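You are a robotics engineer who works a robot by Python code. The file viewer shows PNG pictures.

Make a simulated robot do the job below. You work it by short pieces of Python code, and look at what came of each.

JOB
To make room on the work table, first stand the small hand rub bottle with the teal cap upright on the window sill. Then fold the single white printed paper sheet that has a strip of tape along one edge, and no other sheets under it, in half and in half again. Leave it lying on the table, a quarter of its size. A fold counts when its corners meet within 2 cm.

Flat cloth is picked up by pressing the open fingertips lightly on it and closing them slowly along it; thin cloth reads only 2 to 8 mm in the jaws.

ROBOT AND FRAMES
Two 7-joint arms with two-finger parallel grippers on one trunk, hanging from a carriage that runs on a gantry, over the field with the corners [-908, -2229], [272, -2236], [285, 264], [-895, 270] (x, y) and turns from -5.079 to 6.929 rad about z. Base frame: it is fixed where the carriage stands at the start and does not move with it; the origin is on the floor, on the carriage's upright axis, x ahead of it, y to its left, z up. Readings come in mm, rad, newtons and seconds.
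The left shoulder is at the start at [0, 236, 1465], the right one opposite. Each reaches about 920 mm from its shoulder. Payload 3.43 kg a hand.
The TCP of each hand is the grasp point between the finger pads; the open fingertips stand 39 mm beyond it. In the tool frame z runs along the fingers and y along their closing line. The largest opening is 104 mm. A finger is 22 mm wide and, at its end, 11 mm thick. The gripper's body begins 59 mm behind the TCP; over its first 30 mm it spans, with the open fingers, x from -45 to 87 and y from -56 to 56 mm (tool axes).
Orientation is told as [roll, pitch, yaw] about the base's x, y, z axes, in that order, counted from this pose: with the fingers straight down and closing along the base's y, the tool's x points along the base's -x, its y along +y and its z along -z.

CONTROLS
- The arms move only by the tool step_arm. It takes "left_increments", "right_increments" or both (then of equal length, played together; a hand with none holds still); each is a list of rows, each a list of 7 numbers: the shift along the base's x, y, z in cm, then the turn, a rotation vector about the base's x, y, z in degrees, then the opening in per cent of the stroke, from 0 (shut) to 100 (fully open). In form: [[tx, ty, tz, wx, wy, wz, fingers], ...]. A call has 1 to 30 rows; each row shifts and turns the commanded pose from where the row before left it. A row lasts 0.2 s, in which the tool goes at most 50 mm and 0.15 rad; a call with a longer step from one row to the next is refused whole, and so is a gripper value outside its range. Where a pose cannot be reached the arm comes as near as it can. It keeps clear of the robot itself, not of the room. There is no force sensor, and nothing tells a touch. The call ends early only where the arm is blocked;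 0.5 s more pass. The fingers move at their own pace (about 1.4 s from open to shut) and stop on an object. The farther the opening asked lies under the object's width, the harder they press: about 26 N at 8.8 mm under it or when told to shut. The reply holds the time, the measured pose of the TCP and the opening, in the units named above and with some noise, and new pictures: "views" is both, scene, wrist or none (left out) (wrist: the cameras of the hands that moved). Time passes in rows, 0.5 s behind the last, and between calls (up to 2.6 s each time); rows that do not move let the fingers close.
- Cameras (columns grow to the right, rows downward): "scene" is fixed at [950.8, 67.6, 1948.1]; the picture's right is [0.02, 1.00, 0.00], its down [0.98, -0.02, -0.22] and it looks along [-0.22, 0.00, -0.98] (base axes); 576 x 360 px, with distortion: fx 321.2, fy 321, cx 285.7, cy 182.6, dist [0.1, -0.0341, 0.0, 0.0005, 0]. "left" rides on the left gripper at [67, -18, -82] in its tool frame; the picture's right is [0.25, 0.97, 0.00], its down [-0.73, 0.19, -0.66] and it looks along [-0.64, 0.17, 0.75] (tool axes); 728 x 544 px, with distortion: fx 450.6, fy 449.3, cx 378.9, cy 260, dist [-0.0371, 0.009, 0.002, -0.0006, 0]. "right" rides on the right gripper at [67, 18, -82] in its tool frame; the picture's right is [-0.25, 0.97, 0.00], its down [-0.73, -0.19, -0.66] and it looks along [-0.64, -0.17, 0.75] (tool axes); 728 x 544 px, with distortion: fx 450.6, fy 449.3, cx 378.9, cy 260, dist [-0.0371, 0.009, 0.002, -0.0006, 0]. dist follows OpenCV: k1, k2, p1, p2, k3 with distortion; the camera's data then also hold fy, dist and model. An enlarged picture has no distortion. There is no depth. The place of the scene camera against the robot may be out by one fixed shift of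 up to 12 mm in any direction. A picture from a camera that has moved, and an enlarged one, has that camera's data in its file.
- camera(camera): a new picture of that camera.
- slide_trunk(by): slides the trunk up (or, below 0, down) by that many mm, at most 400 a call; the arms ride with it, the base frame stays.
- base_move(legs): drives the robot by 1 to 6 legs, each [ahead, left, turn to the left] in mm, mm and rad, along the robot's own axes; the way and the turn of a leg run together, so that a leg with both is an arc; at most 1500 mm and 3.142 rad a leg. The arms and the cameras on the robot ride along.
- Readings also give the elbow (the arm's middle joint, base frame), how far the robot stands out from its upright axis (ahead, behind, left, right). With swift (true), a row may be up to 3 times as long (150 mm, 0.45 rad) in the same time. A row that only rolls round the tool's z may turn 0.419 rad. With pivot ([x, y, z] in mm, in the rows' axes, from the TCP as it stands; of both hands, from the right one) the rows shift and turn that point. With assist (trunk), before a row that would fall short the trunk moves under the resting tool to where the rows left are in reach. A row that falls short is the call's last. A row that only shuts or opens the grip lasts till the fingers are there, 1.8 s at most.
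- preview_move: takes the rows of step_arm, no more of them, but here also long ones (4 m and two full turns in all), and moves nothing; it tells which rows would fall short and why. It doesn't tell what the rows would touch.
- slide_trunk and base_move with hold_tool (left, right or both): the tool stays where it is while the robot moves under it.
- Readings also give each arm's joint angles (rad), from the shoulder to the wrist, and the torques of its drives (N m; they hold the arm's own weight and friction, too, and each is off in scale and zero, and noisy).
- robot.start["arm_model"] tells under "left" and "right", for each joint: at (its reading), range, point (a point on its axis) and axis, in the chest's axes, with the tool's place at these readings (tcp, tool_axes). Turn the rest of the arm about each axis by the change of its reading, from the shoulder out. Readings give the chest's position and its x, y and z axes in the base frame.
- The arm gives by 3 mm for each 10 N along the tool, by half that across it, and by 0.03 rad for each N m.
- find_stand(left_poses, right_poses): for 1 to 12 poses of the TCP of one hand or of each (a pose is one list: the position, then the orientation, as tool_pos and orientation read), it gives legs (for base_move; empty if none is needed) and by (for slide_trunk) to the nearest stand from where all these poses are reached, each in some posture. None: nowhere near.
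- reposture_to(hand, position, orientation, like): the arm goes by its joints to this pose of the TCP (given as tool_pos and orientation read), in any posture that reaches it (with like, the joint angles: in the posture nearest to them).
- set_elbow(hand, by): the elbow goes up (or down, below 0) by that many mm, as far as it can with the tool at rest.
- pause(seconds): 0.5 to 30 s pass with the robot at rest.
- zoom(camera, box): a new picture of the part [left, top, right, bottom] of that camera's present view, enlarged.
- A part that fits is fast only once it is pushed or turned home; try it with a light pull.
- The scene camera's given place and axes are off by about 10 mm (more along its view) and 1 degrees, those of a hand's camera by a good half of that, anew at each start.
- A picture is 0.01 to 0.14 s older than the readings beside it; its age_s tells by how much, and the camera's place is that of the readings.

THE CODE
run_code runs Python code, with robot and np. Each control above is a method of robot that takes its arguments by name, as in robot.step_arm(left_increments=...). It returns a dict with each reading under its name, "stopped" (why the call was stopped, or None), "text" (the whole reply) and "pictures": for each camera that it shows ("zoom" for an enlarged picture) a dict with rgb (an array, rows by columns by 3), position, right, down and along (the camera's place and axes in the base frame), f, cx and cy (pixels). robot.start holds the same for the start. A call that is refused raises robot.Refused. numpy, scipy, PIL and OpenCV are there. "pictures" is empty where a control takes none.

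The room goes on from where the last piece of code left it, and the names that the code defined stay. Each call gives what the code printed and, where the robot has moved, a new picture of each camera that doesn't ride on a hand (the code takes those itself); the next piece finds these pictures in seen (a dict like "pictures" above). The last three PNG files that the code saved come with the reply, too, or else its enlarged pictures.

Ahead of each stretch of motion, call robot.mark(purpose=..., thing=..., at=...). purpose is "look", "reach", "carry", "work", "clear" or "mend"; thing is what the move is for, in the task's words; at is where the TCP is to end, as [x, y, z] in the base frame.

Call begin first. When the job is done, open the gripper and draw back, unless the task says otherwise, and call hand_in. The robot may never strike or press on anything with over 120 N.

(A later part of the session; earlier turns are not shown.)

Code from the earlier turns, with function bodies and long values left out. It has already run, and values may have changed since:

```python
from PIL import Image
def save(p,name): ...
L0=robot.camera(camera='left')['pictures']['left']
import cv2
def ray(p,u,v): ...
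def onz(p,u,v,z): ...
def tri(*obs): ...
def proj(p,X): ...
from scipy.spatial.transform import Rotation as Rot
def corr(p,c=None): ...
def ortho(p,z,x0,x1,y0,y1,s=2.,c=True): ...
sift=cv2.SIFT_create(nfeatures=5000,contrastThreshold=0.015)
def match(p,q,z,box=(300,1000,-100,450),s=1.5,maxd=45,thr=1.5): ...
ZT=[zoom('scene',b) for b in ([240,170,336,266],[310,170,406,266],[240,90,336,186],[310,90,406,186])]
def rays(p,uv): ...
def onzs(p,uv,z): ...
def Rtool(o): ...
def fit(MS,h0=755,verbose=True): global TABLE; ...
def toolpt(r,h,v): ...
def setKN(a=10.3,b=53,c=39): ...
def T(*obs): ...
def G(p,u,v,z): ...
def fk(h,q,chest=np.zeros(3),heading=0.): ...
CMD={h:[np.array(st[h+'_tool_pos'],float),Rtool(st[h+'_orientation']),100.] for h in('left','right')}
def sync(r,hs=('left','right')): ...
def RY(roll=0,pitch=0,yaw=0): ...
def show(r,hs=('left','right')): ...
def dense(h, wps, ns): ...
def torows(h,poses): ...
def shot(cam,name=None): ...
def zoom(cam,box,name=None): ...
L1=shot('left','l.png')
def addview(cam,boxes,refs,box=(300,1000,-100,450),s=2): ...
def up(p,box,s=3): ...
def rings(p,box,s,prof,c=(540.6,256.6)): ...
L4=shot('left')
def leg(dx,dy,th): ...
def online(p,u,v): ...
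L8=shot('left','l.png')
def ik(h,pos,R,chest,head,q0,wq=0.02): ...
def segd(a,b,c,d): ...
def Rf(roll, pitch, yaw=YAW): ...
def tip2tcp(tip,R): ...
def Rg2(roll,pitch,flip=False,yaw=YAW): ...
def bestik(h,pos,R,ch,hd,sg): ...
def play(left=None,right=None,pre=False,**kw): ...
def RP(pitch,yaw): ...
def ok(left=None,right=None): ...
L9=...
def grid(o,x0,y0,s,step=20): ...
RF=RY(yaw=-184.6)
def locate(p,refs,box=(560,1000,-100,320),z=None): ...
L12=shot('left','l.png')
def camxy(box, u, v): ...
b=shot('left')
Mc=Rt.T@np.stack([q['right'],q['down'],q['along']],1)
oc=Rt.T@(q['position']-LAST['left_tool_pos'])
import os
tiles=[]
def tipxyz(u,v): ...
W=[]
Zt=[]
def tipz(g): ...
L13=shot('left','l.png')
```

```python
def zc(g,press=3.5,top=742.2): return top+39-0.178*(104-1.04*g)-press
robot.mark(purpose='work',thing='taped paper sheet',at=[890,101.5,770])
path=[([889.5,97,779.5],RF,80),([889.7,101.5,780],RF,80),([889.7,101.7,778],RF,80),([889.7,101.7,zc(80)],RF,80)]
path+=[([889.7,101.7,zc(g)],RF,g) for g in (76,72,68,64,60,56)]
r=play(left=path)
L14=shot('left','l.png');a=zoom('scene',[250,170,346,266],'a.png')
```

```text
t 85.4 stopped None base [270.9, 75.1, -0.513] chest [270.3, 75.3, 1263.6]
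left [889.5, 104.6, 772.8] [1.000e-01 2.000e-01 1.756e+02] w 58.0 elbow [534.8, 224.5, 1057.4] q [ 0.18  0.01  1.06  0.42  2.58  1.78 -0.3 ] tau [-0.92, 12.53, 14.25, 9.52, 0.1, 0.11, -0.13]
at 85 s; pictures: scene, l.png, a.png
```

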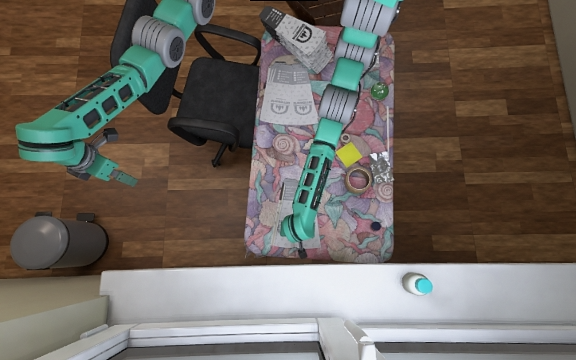

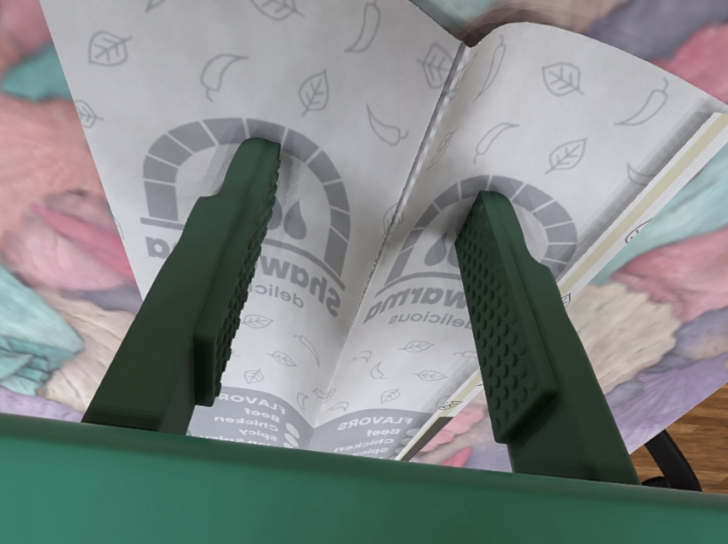

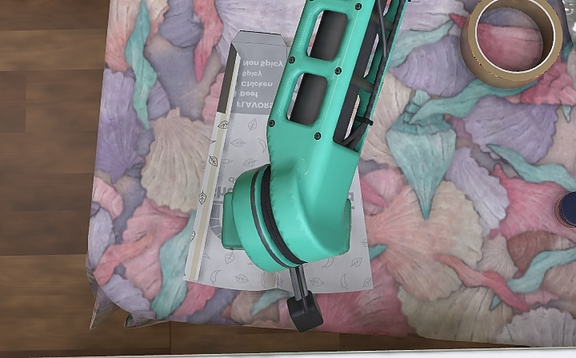

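```python
a=zoom('left',[360,0,620,195],'a.png');b_=zoom('left',[220,260,480,455],'b.png');c=zoom('scene',[262,174,330,256],'c.png')
```

```text
at 85 s; pictures: a.png, b.png, c.png
```

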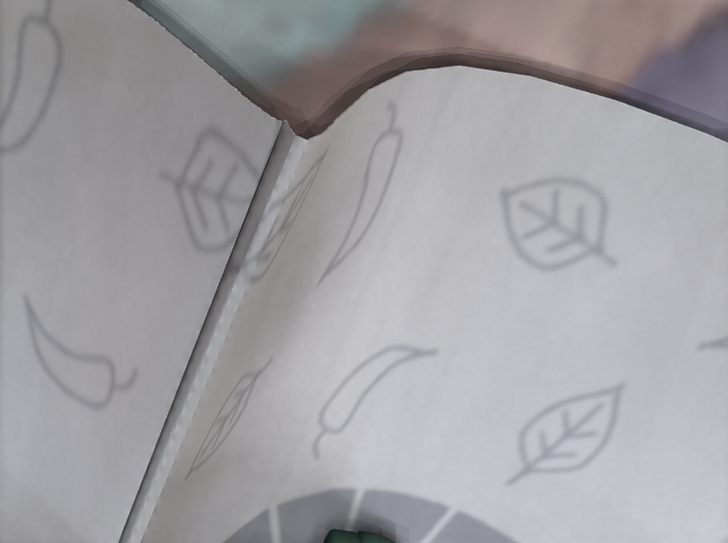

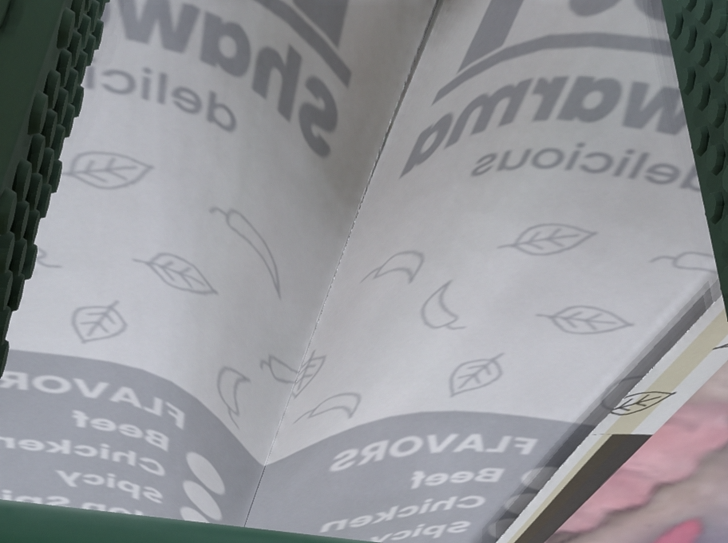

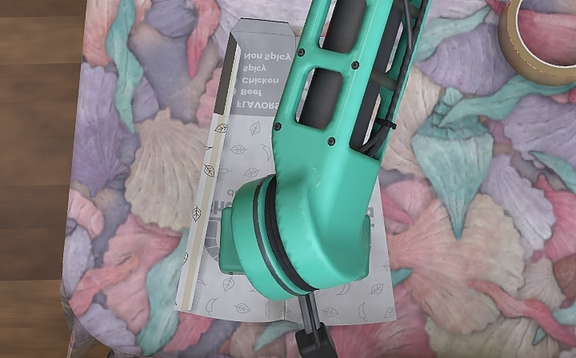

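```python
path=[([889.7,101.7,zc(g,3.0)],RF,g) for g in (50,44,38,32,26)]
r=play(left=path)
L15=shot('left','l.png');a=zoom('scene',[262,174,330,256],'a.png')
```

```text
t 91.6 stopped None base [270.9, 75.1, -0.513] chest [270.2, 75.3, 1263.5]
left [889.4, 103.9, 765.9] [ 0.000e+00 -1.000e-01  1.758e+02] w 24.9 elbow [538.1, 226.5, 1054.1] q [ 0.18  0.03  1.03  0.41  2.59  1.77 -0.28] tau [-1.25, 13.63, 13.87, 9.7, 0.26, -0.18, -0.12]
at 92 s; pictures: scene, l.png, a.png
```

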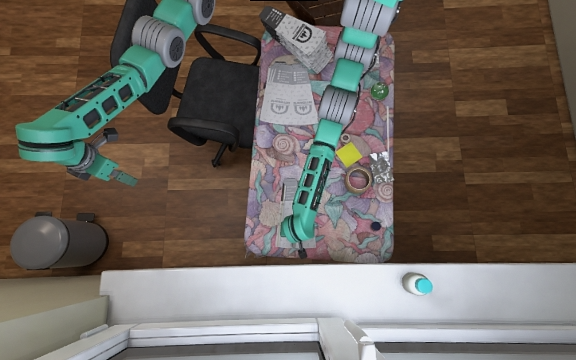

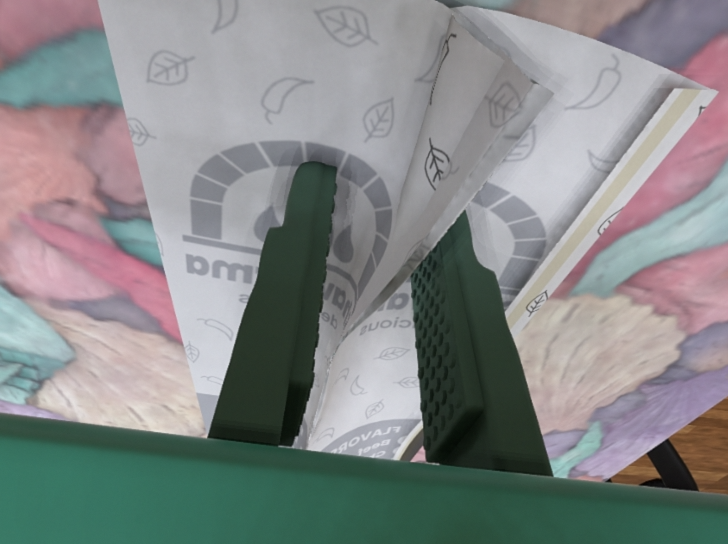

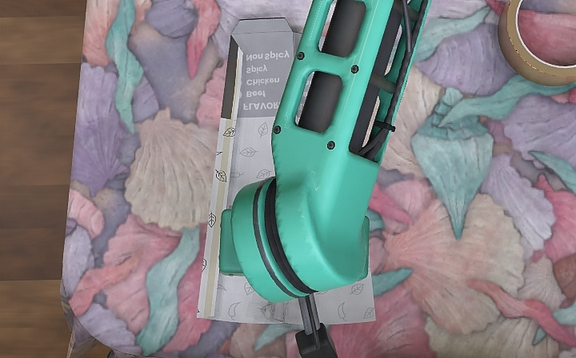

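```python
a=zoom('left',[340,0,620,210],'a.png');b_=zoom('left',[270,170,520,460],'b.png');c=zoom('scene',[266,228,326,262],'c.png')
```

```text
at 92 s; pictures: a.png, b.png, c.png
```

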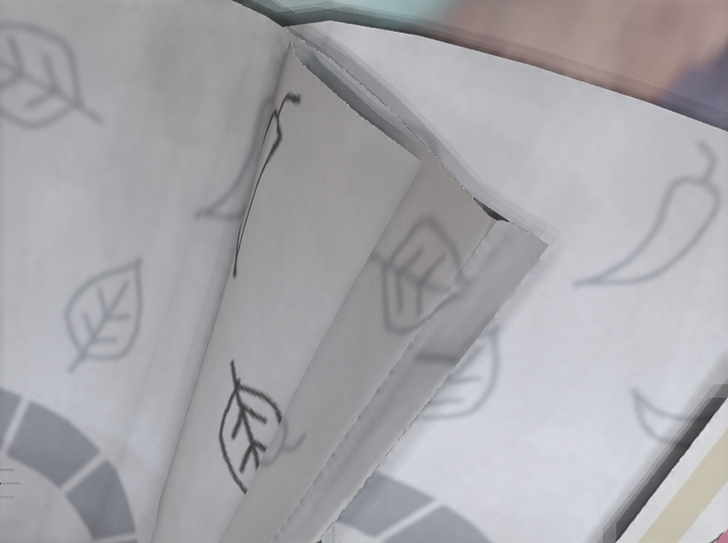

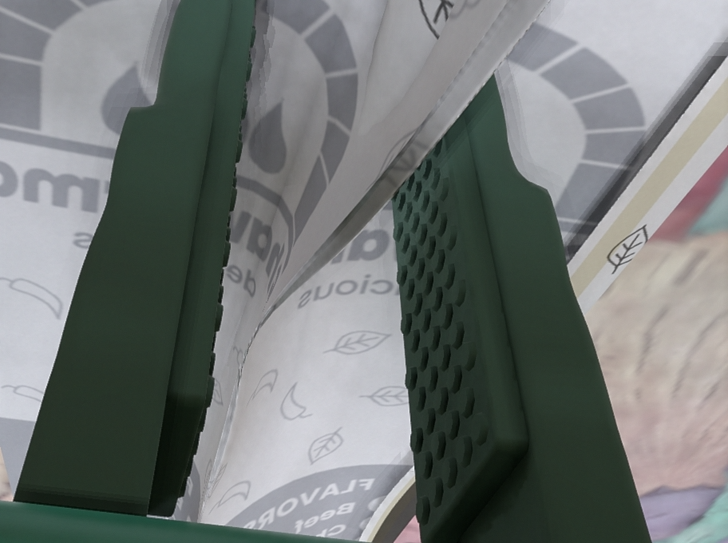

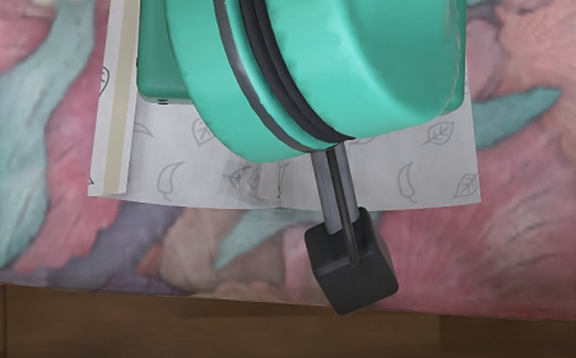

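```python
z0=CMD['left'][0][2]
r=play(left=[([889.7,101.7,z0],RF,0),([889.7,101.7,z0],RF,0),([889.7,101.7,z0+3],RF,0)])
L16=shot('left','a.png')
if r['left_grip_width']<10:
    robot.mark(purpose='work',thing='taped paper sheet',at=[885,105,835])
    r=play(left=dense('left',[([888,103,790],RF,0),([884,106,835],RF,0)],[4,5]))
    L17=shot('left','l.png');a=zoom('scene',[250,170,346,266],'b.png')
```

```text
t 97.4 stopped None base [270.9, 75.1, -0.513] chest [270.0, 75.3, 1263.5]
left [889.2, 105.8, 765.8] [ 0.000e+00 -1.000e-01  1.758e+02] w 1.8 elbow [537.3, 228.4, 1054.4] q [ 0.18  0.02  1.04  0.41  2.59  1.78 -0.29] tau [-0.45, 14.68, 16.33, 11.25, -0.01, 0.17, -0.19]
t 99.6 stopped None base [270.9, 75.1, -0.513] chest [269.1, 76.2, 1267.2]
left [883.7, 108.6, 834.7] [ 0.000e+00 -1.000e-01  1.758e+02] w 1.8 elbow [527.2, 231.6, 1072.3] q [ 0.18 -0.08  1.23  0.46  2.5   1.96 -0.38] tau [-0.92, 14.32, 17.5, 12.38, 0.02, 0.21, -0.29]
at 100 s; pictures: scene, a.png, l.png, b.png
```

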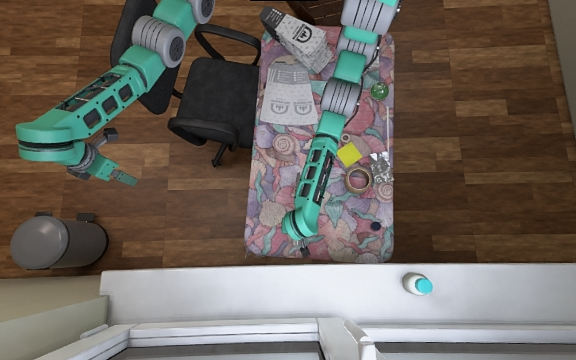

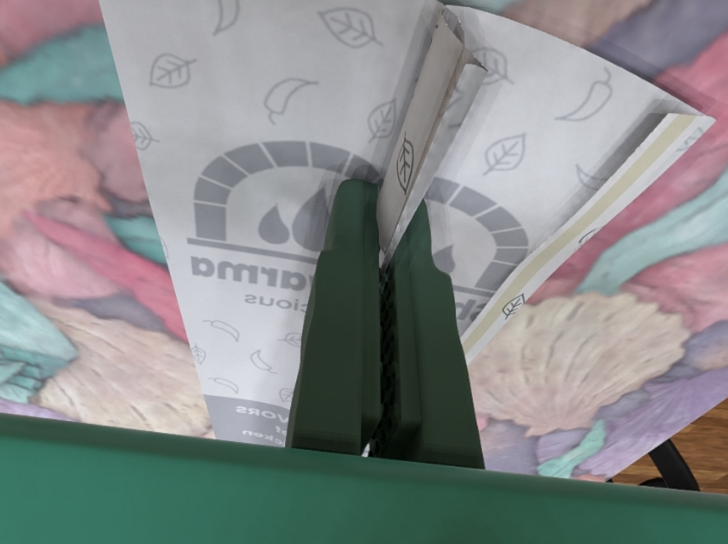

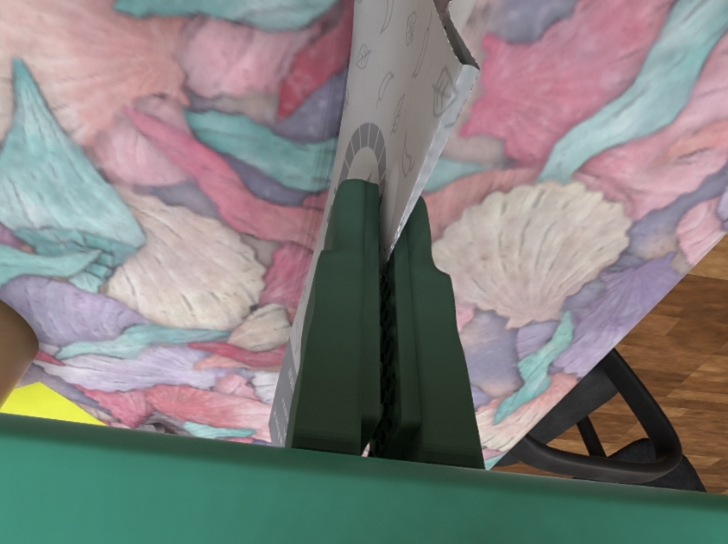

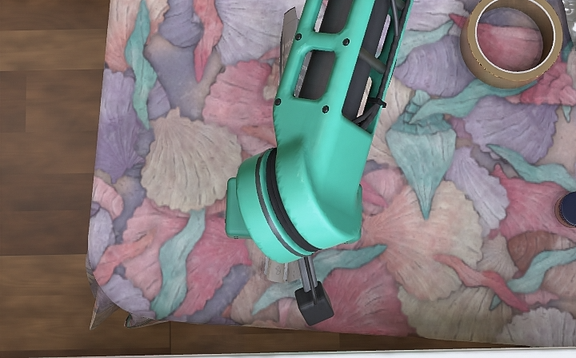

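```python
def RT(roll,yaw=-4.6): return Rg2(roll,0,True,yaw)
def tp(tip,R,g=0): return (np.array(tip,float)-(39-0.178*(104-1.04*g))*R[:,2],R,g)
print(np.degrees(Rot.from_matrix(RT(0)@RF.T).magnitude()))
robot.mark(purpose='work',thing='taped paper sheet',at=[835,68,782])
path=dense('left',[tp([858,136,806],RT(2)),tp([845,126,796],RT(14)),tp([838,104,785],RT(29)),tp([835,82,767],RT(42))],[3,3,3,4])
if ok(left=path):
    r=play(left=path)
    L18=shot('left','l.png');a=zoom('scene',[250,160,356,266],'b.png')
```

```text
6.350864409721489e-15
every row is in reach
t 102.9 stopped None base [270.9, 75.1, -0.513] chest [270.5, 75.1, 1261.0]
left [834.1, 69.3, 782.1] [-4.180e+01  1.000e-01  1.758e+02] w 1.9 elbow [547.3, 150.3, 1076.8] q [-0.17  0.29  0.87  0.15  1.79  2.17 -0.13] tau [-0.89, 16.3, 14.53, 9.77, -0.12, 0.01, -0.12]
at 103 s; pictures: scene, l.png, b.png
```

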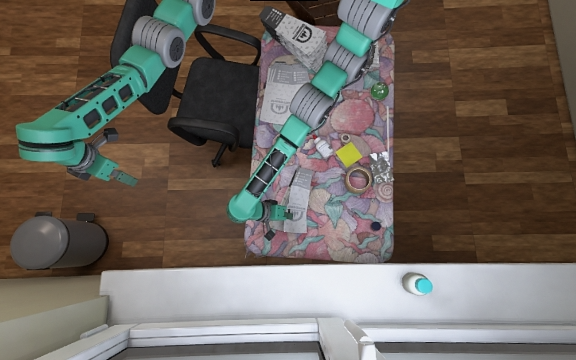

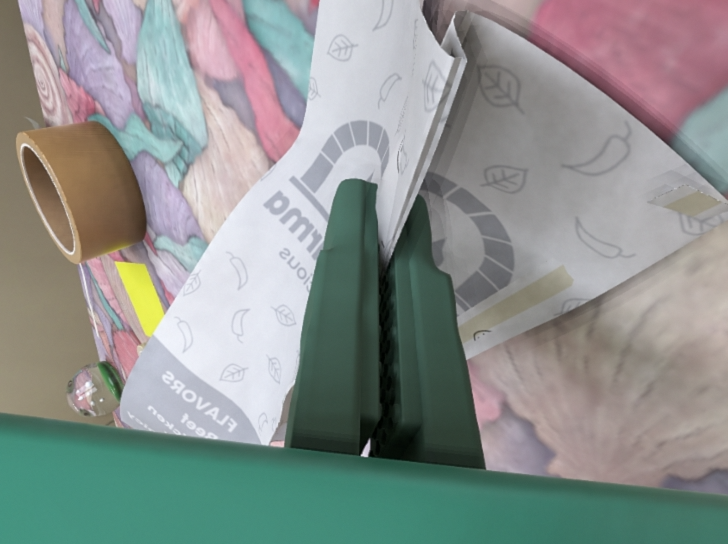

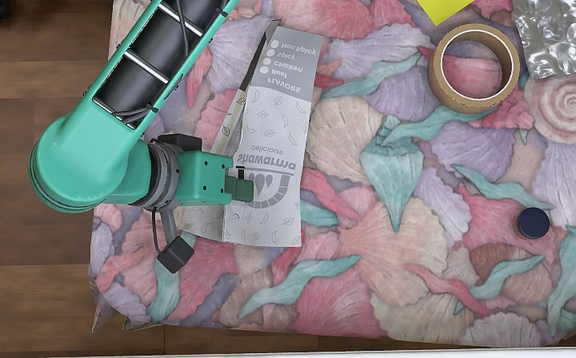

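```python
robot.mark(purpose='mend',thing='taped paper sheet',at=[840,145,845])
path=dense('left',[tp([836,88,805],RT(42)),tp([838,120,828],RT(42)),tp([840,160,830],RT(42))],[3,3,3])
if ok(left=path):
    r=play(left=path)
    L19=shot('left','l.png');S19=zoom('scene',[250,160,356,266],'b.png')
```

```text
every row is in reach
t 105.3 stopped None base [270.9, 75.1, -0.513] chest [270.2, 75.0, 1260.9]
left [837.4, 148.9, 844.0] [-4.180e+01  1.000e-01  1.758e+02] w 1.9 elbow [512.8, 202.1, 1085.5] q [-0.04 -0.09  1.34  0.21  1.68  2.25 -0.36] tau [-1.49, 14.28, 16.1, 10.98, -0.82, -0.05, -0.25]
at 105 s; pictures: scene, l.png, b.png
```

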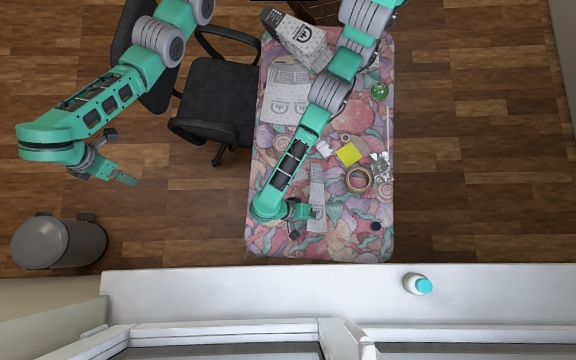

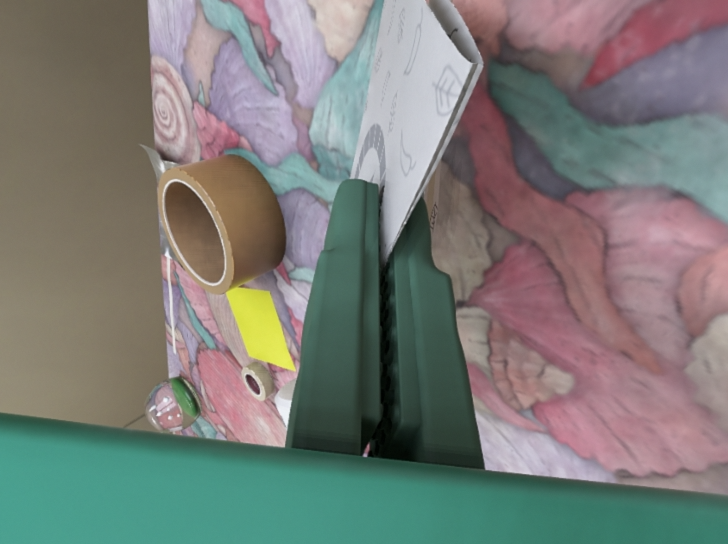

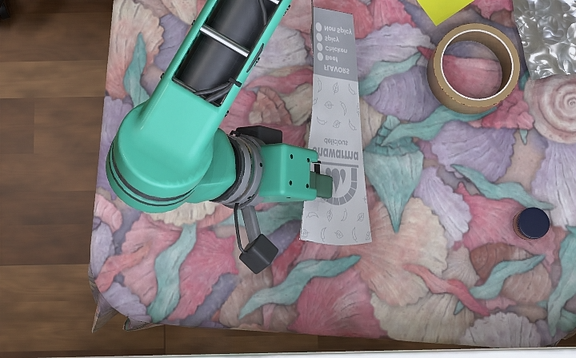

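```python
robot.mark(purpose='work',thing='taped paper sheet',at=[835,60,782])
path=dense('left',[tp([840,152,805],RT(43)),tp([838,102,786],RT(44)),tp([835,74,768],RT(44))],[3,6,5])
if ok(left=path):
    r=play(left=path)
    L20=shot('left','l.png');S20=zoom('scene',[250,160,356,266],'b.png')
```

```text
every row is in reach
t 108.9 stopped None base [270.9, 75.1, -0.513] chest [270.3, 75.1, 1260.9]
left [831.9, 62.0, 781.2] [-4.35e+01 -1.00e-01  1.76e+02] w 1.9 elbow [553.5, 140.8, 1077.5] q [-0.18  0.35  0.79  0.14  1.76  2.2  -0.12] tau [-0.62, 17.05, 15.48, 10.58, -0.57, -0.02, -0.27]
at 109 s; pictures: scene, l.png, b.png
```

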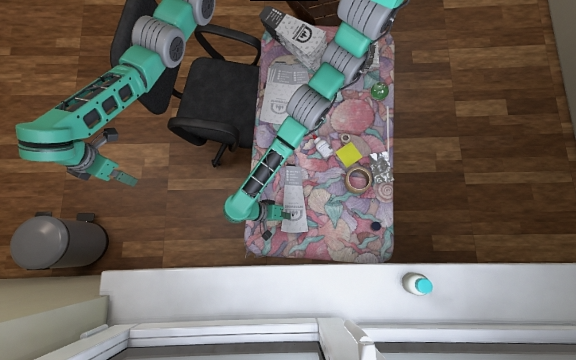

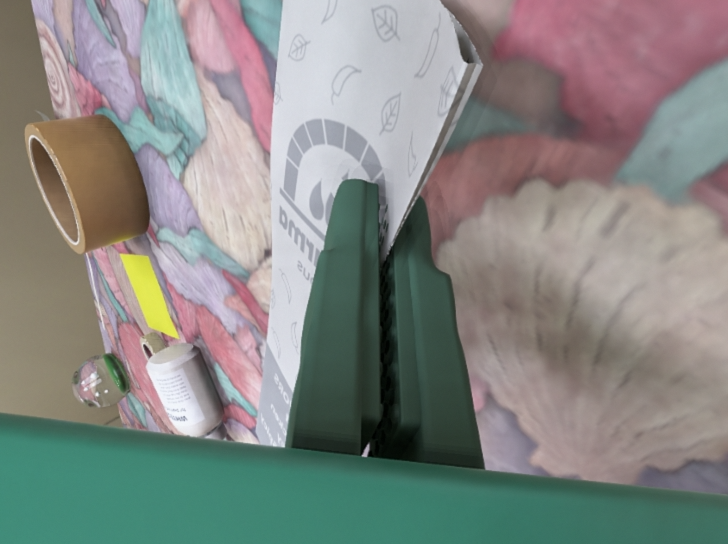

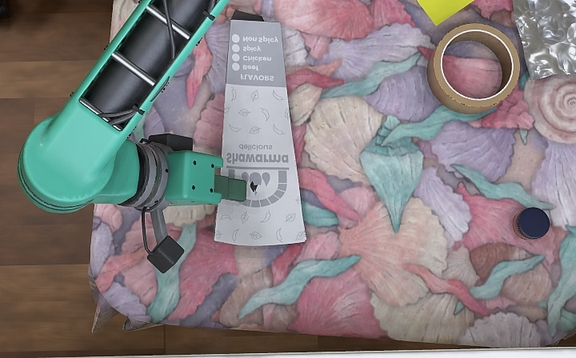

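```python
robot.mark(purpose='clear',thing='taped paper sheet',at=[830,0,850])
p0,R0_,_=CMD['left']
path=[(p0+[0,0,1.5],R0_,26),(p0+[0,0,3],R0_,26),(p0+[0,-1,4],R0_,26)]
sv=list(CMD['left']);CMD['left']=list(path[-1])
path+=dense('left',[tp([833,48,775],RT(36),26),tp([830,12,788],RT(24),26),tp([828,0,820],RT(12),30)],[3,3,2]);CMD['left']=sv
if ok(left=path):
    r=play(left=path)
    L21=shot('left','l.png');S21=zoom('scene',[250,160,356,266],'b.png')
```

```text
every row is in reach
t 111.7 stopped None base [270.9, 75.1, -0.513] chest [268.9, 75.8, 1256.5]
left [826.8, -2.0, 844.8] [-12.    0.2 175.6] w 31.6 elbow [519.3, 179.5, 1058.0] q [-0.13  0.04  1.08  0.54  2.18  2.21 -0.24] tau [-0.73, 16.21, 16.55, 11.73, -0.28, 0.08, -0.19]
at 112 s; pictures: scene, l.png, b.png
```

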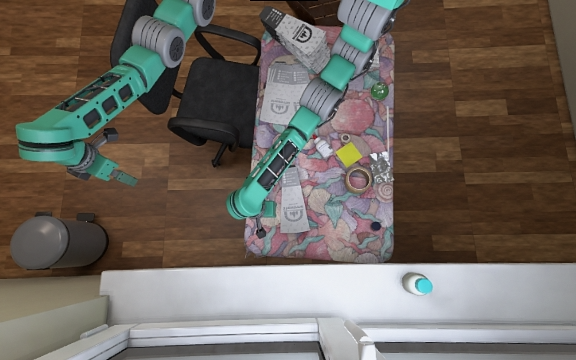

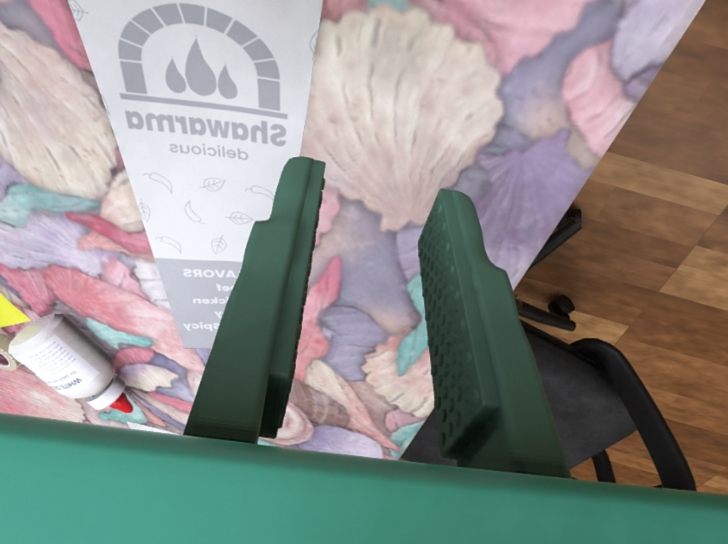

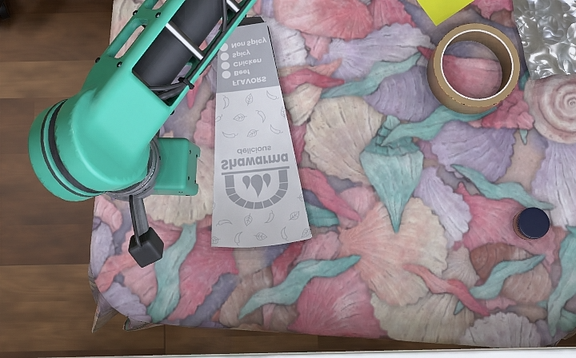

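```python
S22=zoom('scene',[266,160,326,240])
o1=grid(ortho(S22,742,610,920,0,180,s=3),610,0,3);o2=grid(ortho(L21,742,610,920,0,180,s=3),610,0,3)
Image.fromarray(np.hstack([o1,o2])).save('o.png')
a=zoom('left',[60,0,340,210],'a.png');b_=zoom('scene',[272,160,312,185],'b.png')
```

```text
at 112 s; pictures: o.png, a.png, b.png
```

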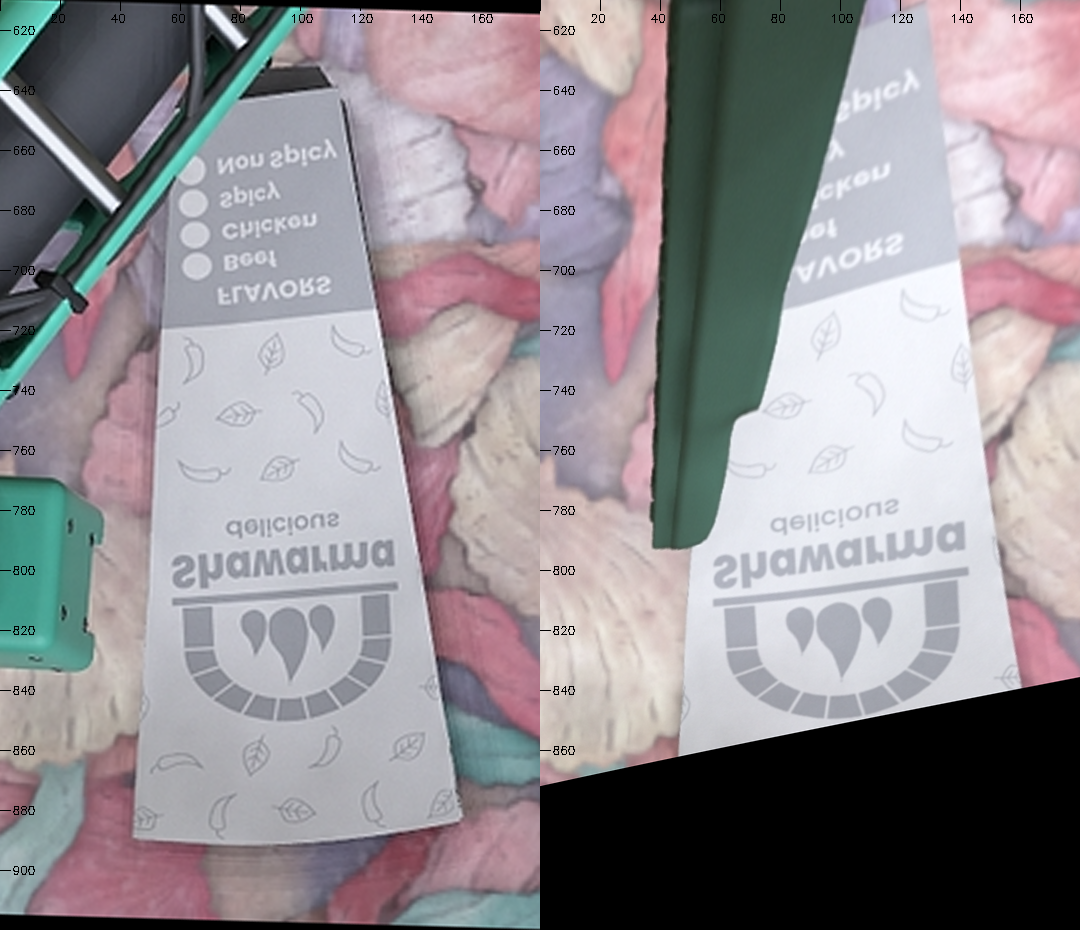

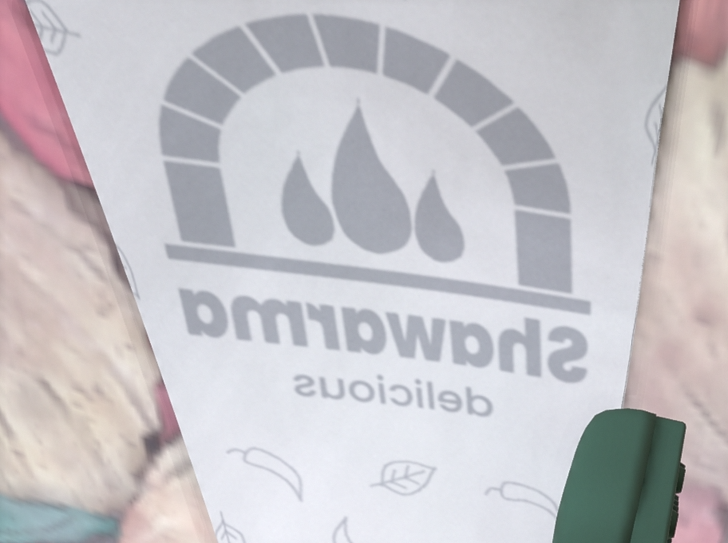

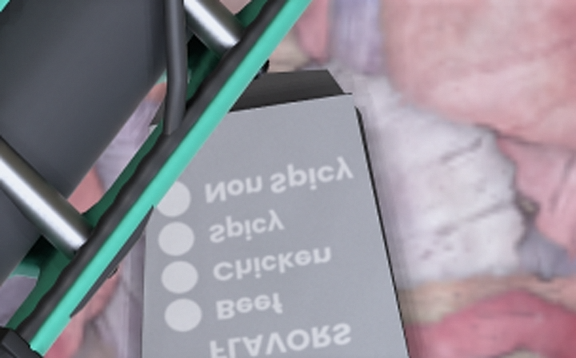

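```python
def cloud(p,q,box,z=750,s=3,maxd=40,tol=1.2):
    fs=[]
    for a in (p,q):
        o=ortho(a,z,*box,s=s); g=cv2.cvtColor(o,cv2.COLOR_RGB2GRAY)
        m=cv2.erode((o.sum(2)>0).astype(np.uint8),np.ones((9,9)))
        k,d=sift.detectAndCompute(cv2.createCLAHE(2.,(6,6)).apply(g),m)
        fs.append((np.array([[box[0]+kk.pt[1]/s,box[2]+kk.pt[0]/s,z] for kk in k]),d))
    out=[]
    for m,n in cv2.BFMatcher().knnMatch(fs[0][1],fs[1][1],k=2):
        A,B=fs[0][0][m.queryIdx],fs[1][0][m.trainIdx]
        if m.distance<.8*n.distance and np.linalg.norm(A-B)<maxd:
            X,e=tri((corr(p),*proj(corr(p),A)[0]),(corr(q),*proj(corr(q),B)[0]))
            if e[0]<tol: out.append(X)
    return np.array(out)
C=cloud(S22,L21,(620,900,40,165))
for x0 in range(640,880,30):
    row=[]
    for y0 in range(40,160,20):
        k=(C[:,0]>=x0)&(C[:,0]<x0+30)&(C[:,1]>=y0)&(C[:,1]<y0+20)
        row.append(f'{np.median(C[k,2]):6.1f}({k.sum():2d})' if k.sum() else '    -     ')
    print(x0,*row)
```

```text
640     -          -          -       761.3( 1)     -       740.4(10)
670     -          -       755.3( 2)  758.6( 1)     -       740.6( 9)
700     -          -       751.6(11)  757.1(16)  764.7( 2)  740.5( 3)
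730     -       746.6( 4)  749.5( 7)  751.9( 6)  762.5( 3)  740.6( 5)
760     -       745.3( 5)  747.8(24)  752.3(12)  755.8( 2)  740.7( 1)
790  741.3( 4)  743.9(23)  746.7(19)  750.5(14)  754.9( 4)     -     
820     -       744.2( 8)  750.3( 3)  749.5( 2)  752.9( 3)     -     
850     -          -          -          -          -          -
at 112 s; pictures: none, as the robot has not moved
```

```python
RX=RY(yaw=-93)
robot.mark(purpose='reach',thing='taped paper sheet',at=[675,146,810])
path=dense('left',[tp([770,60,830],RY(yaw=-142)@np.eye(3),25),tp([690,140,812],RY(yaw=-100),22),tp([672,146,795],RX,22)],[6,6,2])
if ok(left=path):
    r=play(left=path)
    L22=shot('left','l.png');S23=zoom('scene',[250,150,356,256],'b.png')
```

```text
every row is in reach
t 115.0 stopped None base [270.9, 75.1, -0.513] chest [269.2, 75.9, 1261.6]
left [670.2, 148.2, 818.6] [  0.3  -0.1 -92.9] w 22.4 elbow [327.7, 308.2, 1003.6] q [ 0.08 -0.87  1.02  1.6   2.38  2.17  1.2 ] tau [-0.66, 4.1, 12.67, 11.44, 0.01, 0.17, -0.28]
at 115 s; pictures: scene, l.png, b.png
```

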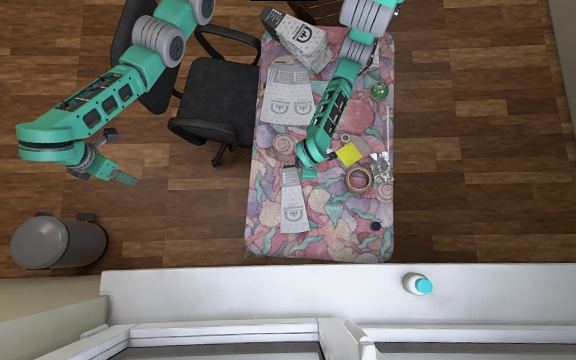

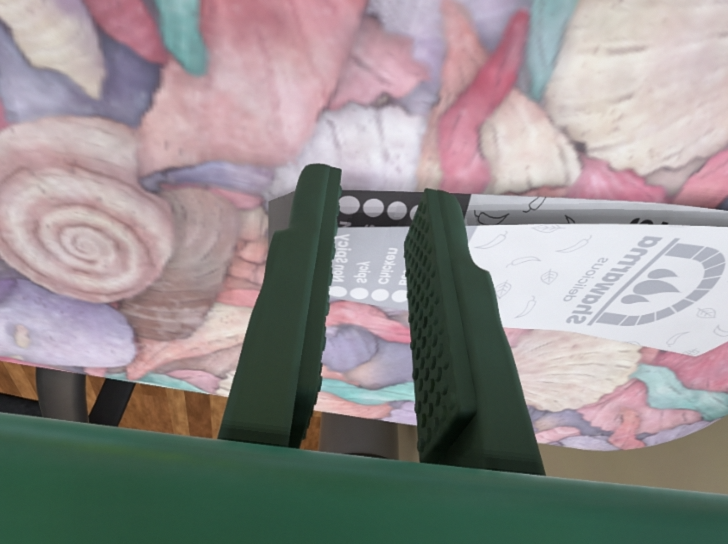

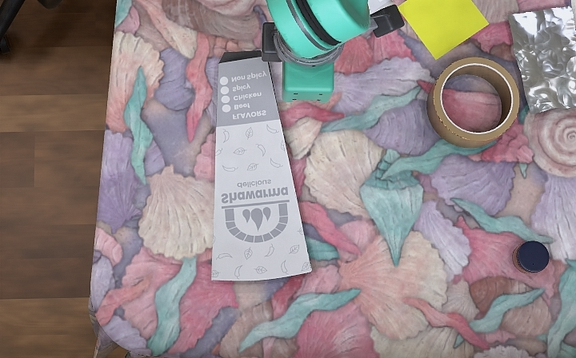

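```python
ZL22=zoom('left',[440,150,728,366])
path=dense('left',[tp([672,146,757],RX,22)],[4])
r=play(left=path)
L23=shot('left','l.png');S24=zoom('scene',[250,150,356,256])
print(np.abs(S24['rgb'][50:280,210:300].astype(float)-S23['rgb'][50:280,210:300]).mean())
Image.fromarray(np.hstack([up(S23,(190,30,340,290),3),up(S24,(190,30,340,290),3)])).save('b.png')
```

```text
t 116.2 stopped None base [270.9, 75.1, -0.513] chest [269.6, 76.3, 1266.1]
left [671.9, 148.4, 779.4] [  0.1   0.  -92.9] w 22.4 elbow [326.8, 310.1, 999.5] q [ 0.08 -0.83  0.95  1.54  2.46  2.03  1.27] tau [-0.5, 3.09, 11.49, 12.0, 0.23, 0.07, -0.18]
4.066924315619968
at 116 s; pictures: scene, l.png, b.png
```

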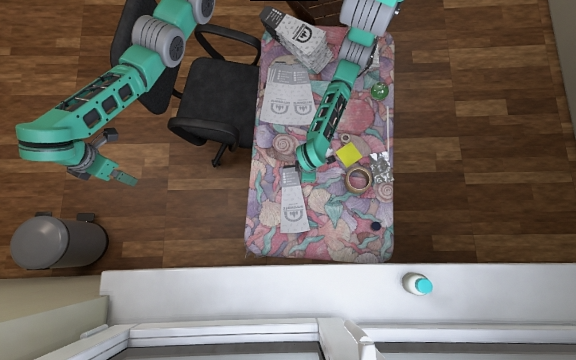

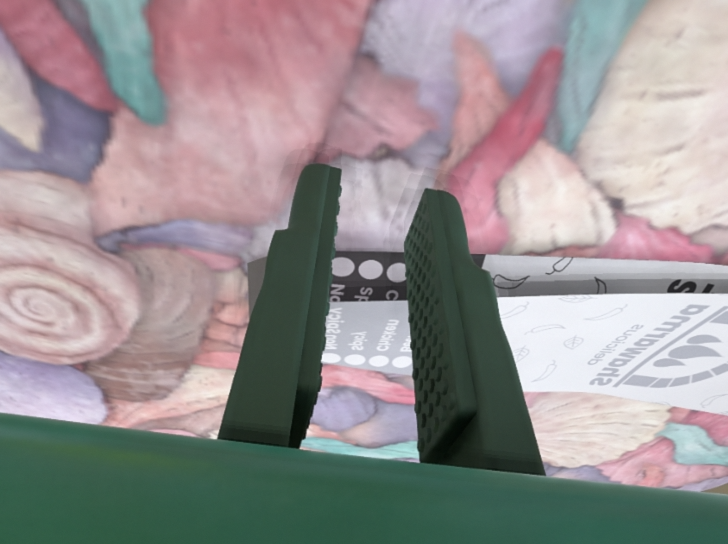

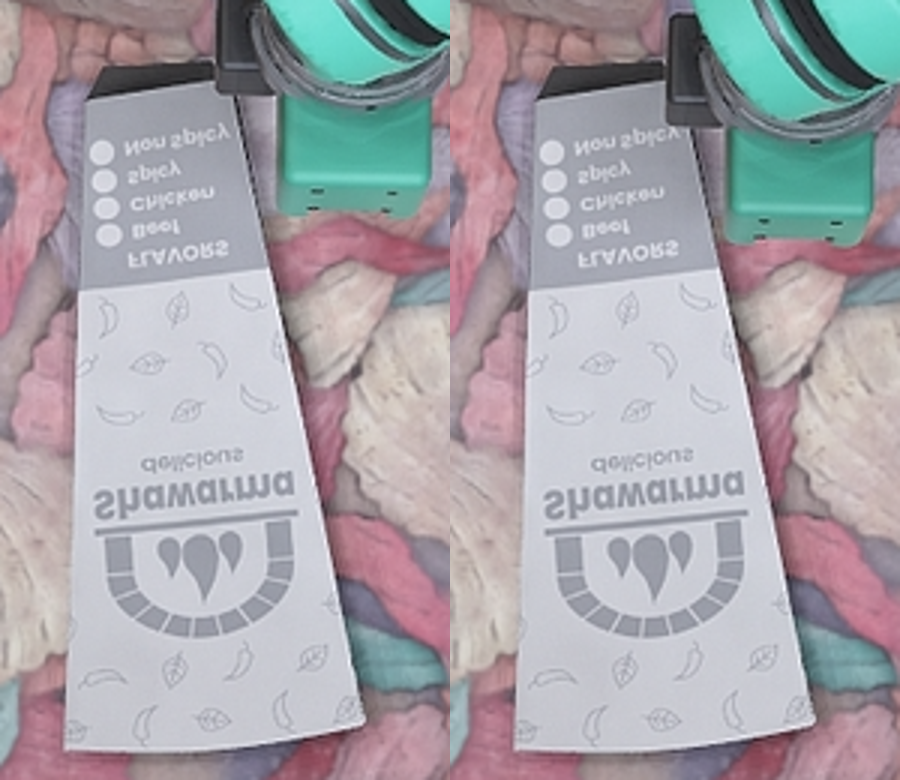

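```python
robot.mark(purpose='work',thing='taped paper sheet',at=[676,63,765])
path=dense('left',[tp([673,138,780],RX,28),tp([676,75,775],RX,35),tp([676,62,752],RX,35),tp([676,62,738.5],RX,35)],[2,3,2,3])
r=play(left=path)
L24=shot('left','a.png')
path=dense('left',[tp([677,62,752],RX,35),tp([700,72,790],RX,50)],[2,3])
r=play(left=path)
L25=shot('left','l.png');S25=zoom('scene',[250,150,356,256],'b.png')
```

```text
t 118.3 stopped None base [270.9, 75.1, -0.513] chest [269.6, 76.7, 1266.4]
left [676.9, 65.6, 768.5] [  0.1  -0.1 -92.7] w 36.5 elbow [371.9, 288.9, 985.5] q [-0.13 -0.62  0.88  1.39  2.46  2.03  1.48] tau [-0.51, 4.99, 10.22, 9.14, -0.1, -0.31, -0.26]
t 119.8 stopped None base [270.9, 75.1, -0.513] chest [269.6, 76.3, 1266.1]
left [698.8, 75.4, 818.7] [  0.1  -0.1 -92.8] w 52.1 elbow [385.4, 281.6, 994.9] q [-0.07 -0.62  0.99  1.4   2.37  2.2   1.33] tau [-1.05, 7.26, 13.41, 10.94, 0.01, 0.1, -0.13]
at 120 s; pictures: scene, a.png, l.png, b.png
```

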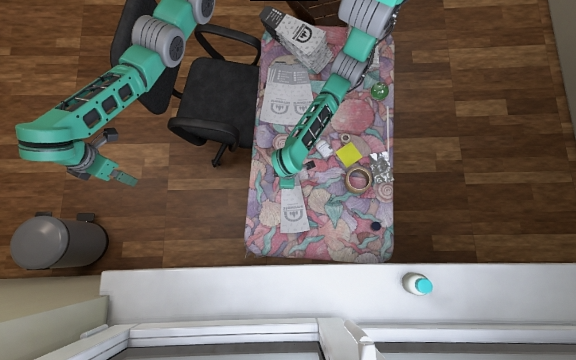

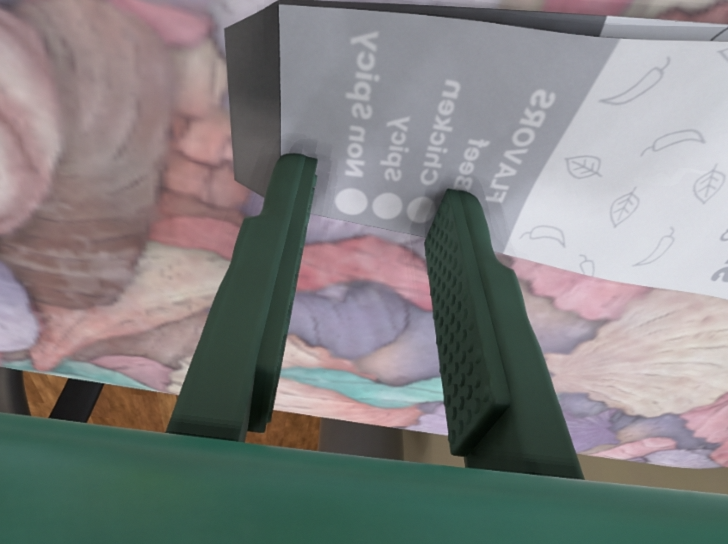

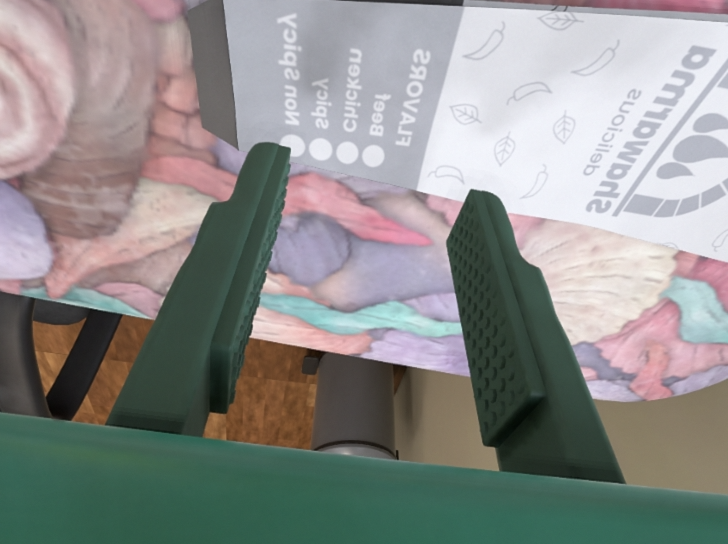

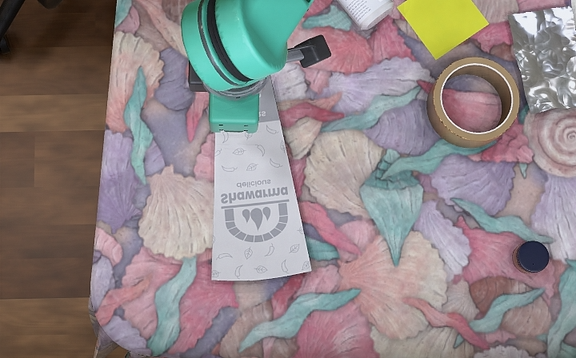

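```python
def table(C,xs=range(640,880,30),ys=range(40,160,20)):
    print('   ',*[f'{y+10:10d}' for y in ys])
    for x0 in xs:
        row=[]
        for y0 in ys:
            k=(C[:,0]>=x0)&(C[:,0]<x0+30)&(C[:,1]>=y0)&(C[:,1]<y0+20)
            row.append(f'{np.median(C[k,2]):6.1f}({k.sum():2d})' if k.sum() else '    -     ')
        print(x0+15,*row)
print('before');table(np.vstack([cloud(S22,L22,(620,900,40,165),tol=2),cloud(S22,ZL22,(620,900,40,165),tol=2)]))
print('after (against the earlier scene picture)');table(cloud(S22,L25,(620,900,40,165),tol=3))
Image.fromarray(np.hstack([grid(ortho(p,742,610,920,20,180,s=2.5),610,20,2.5) for p in (S22,L24,L25)])).save('o.png')
```

```text
before
            50         70         90        110        130        150
655     -          -       756.7( 2)  760.5( 2)  739.8( 3)  739.5( 8)
685     -       748.8( 4)  753.0( 3)  757.8( 5)  739.9( 5)  739.6(10)
715     -          -          -       756.3( 1)  740.0( 5)  739.6(16)
745     -       745.8( 8)  746.6( 5)  751.6( 9)  749.9(10)  739.8( 8)
775     -       743.8(16)  746.4(21)  750.3(11)  739.7( 4)  739.9(17)
805  740.0(11)  742.7(48)  744.9(18)  750.2(15)  753.7( 5)  739.9( 7)
835  741.4( 3)  743.4( 8)  746.4( 9)  748.9( 3)     -          -     
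865  743.0( 6)  745.3( 4)  747.7(17)     -          -          -     
after (against the earlier scene picture)
            50         70         90        110        130        150
655     -       746.1( 5)  746.5(13)  752.2( 6)     -          -     
685  739.7( 1)  746.2(16)  748.3(45)  791.2( 9)     -          -     
715  740.0( 1)  745.7(16)  748.1(19)  751.2(18)  752.7( 2)     -     
745     -       745.0(11)  747.5( 7)  748.8( 2)  753.0( 2)     -     
775  748.0( 1)  744.6(11)  745.8(37)  748.0(12)     -          -     
805  740.1( 5)  742.8(20)  744.8(13)  748.1(17)  751.2( 3)     -     
835  740.2( 1)  744.6(11)  745.9( 2)     -          -          -     
865  744.7( 3)     -          -          -          -          -
at 120 s; pictures: o.png
```

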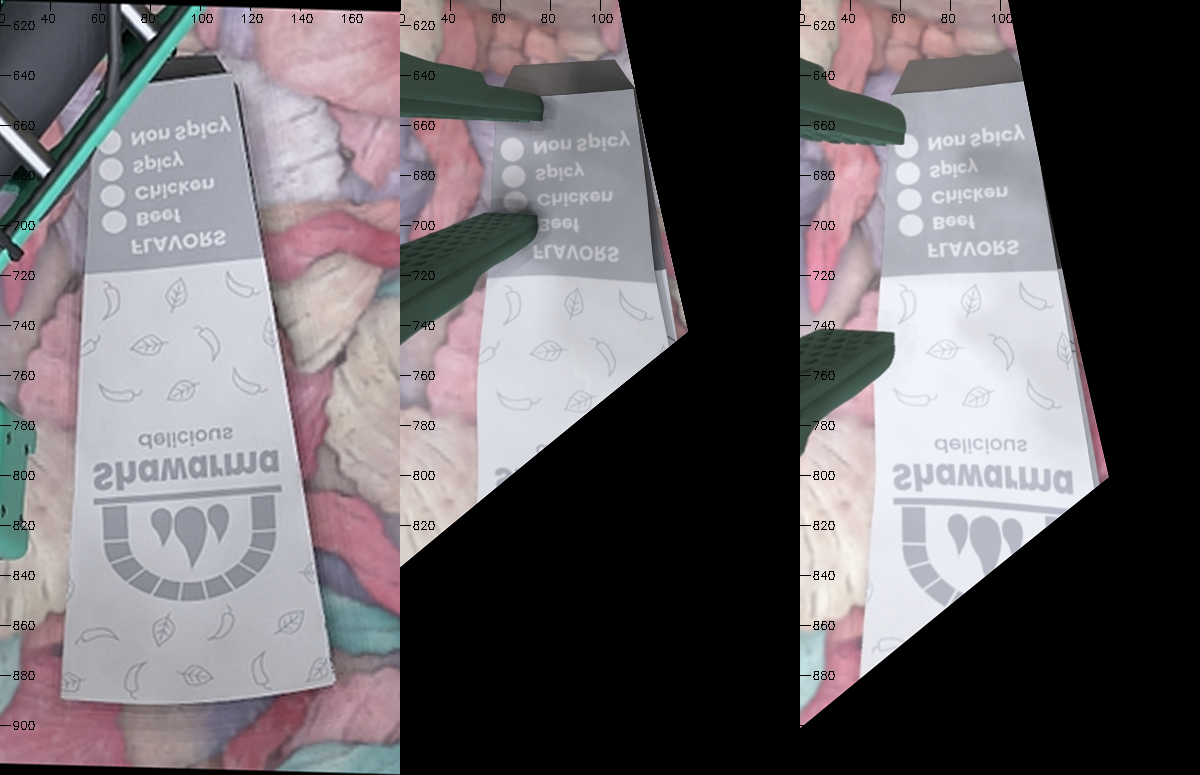

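```python
def enh(p,box,s=2,cl=4.):
    im=up(p,box,s);g=cv2.cvtColor(im,cv2.COLOR_RGB2GRAY);g=cv2.GaussianBlur(g,(0,0),1.2)
    return cv2.createCLAHE(cl,(4,4)).apply(g)
Image.fromarray(enh(L16,(90,0,728,450))).save('a.png')
Image.fromarray(enh(L18,(110,0,728,450))).save('b.png')
Image.fromarray(enh(L14,(30,0,728,460))).save('c.png')
```

```text
at 120 s; pictures: a.png, b.png, c.png
```

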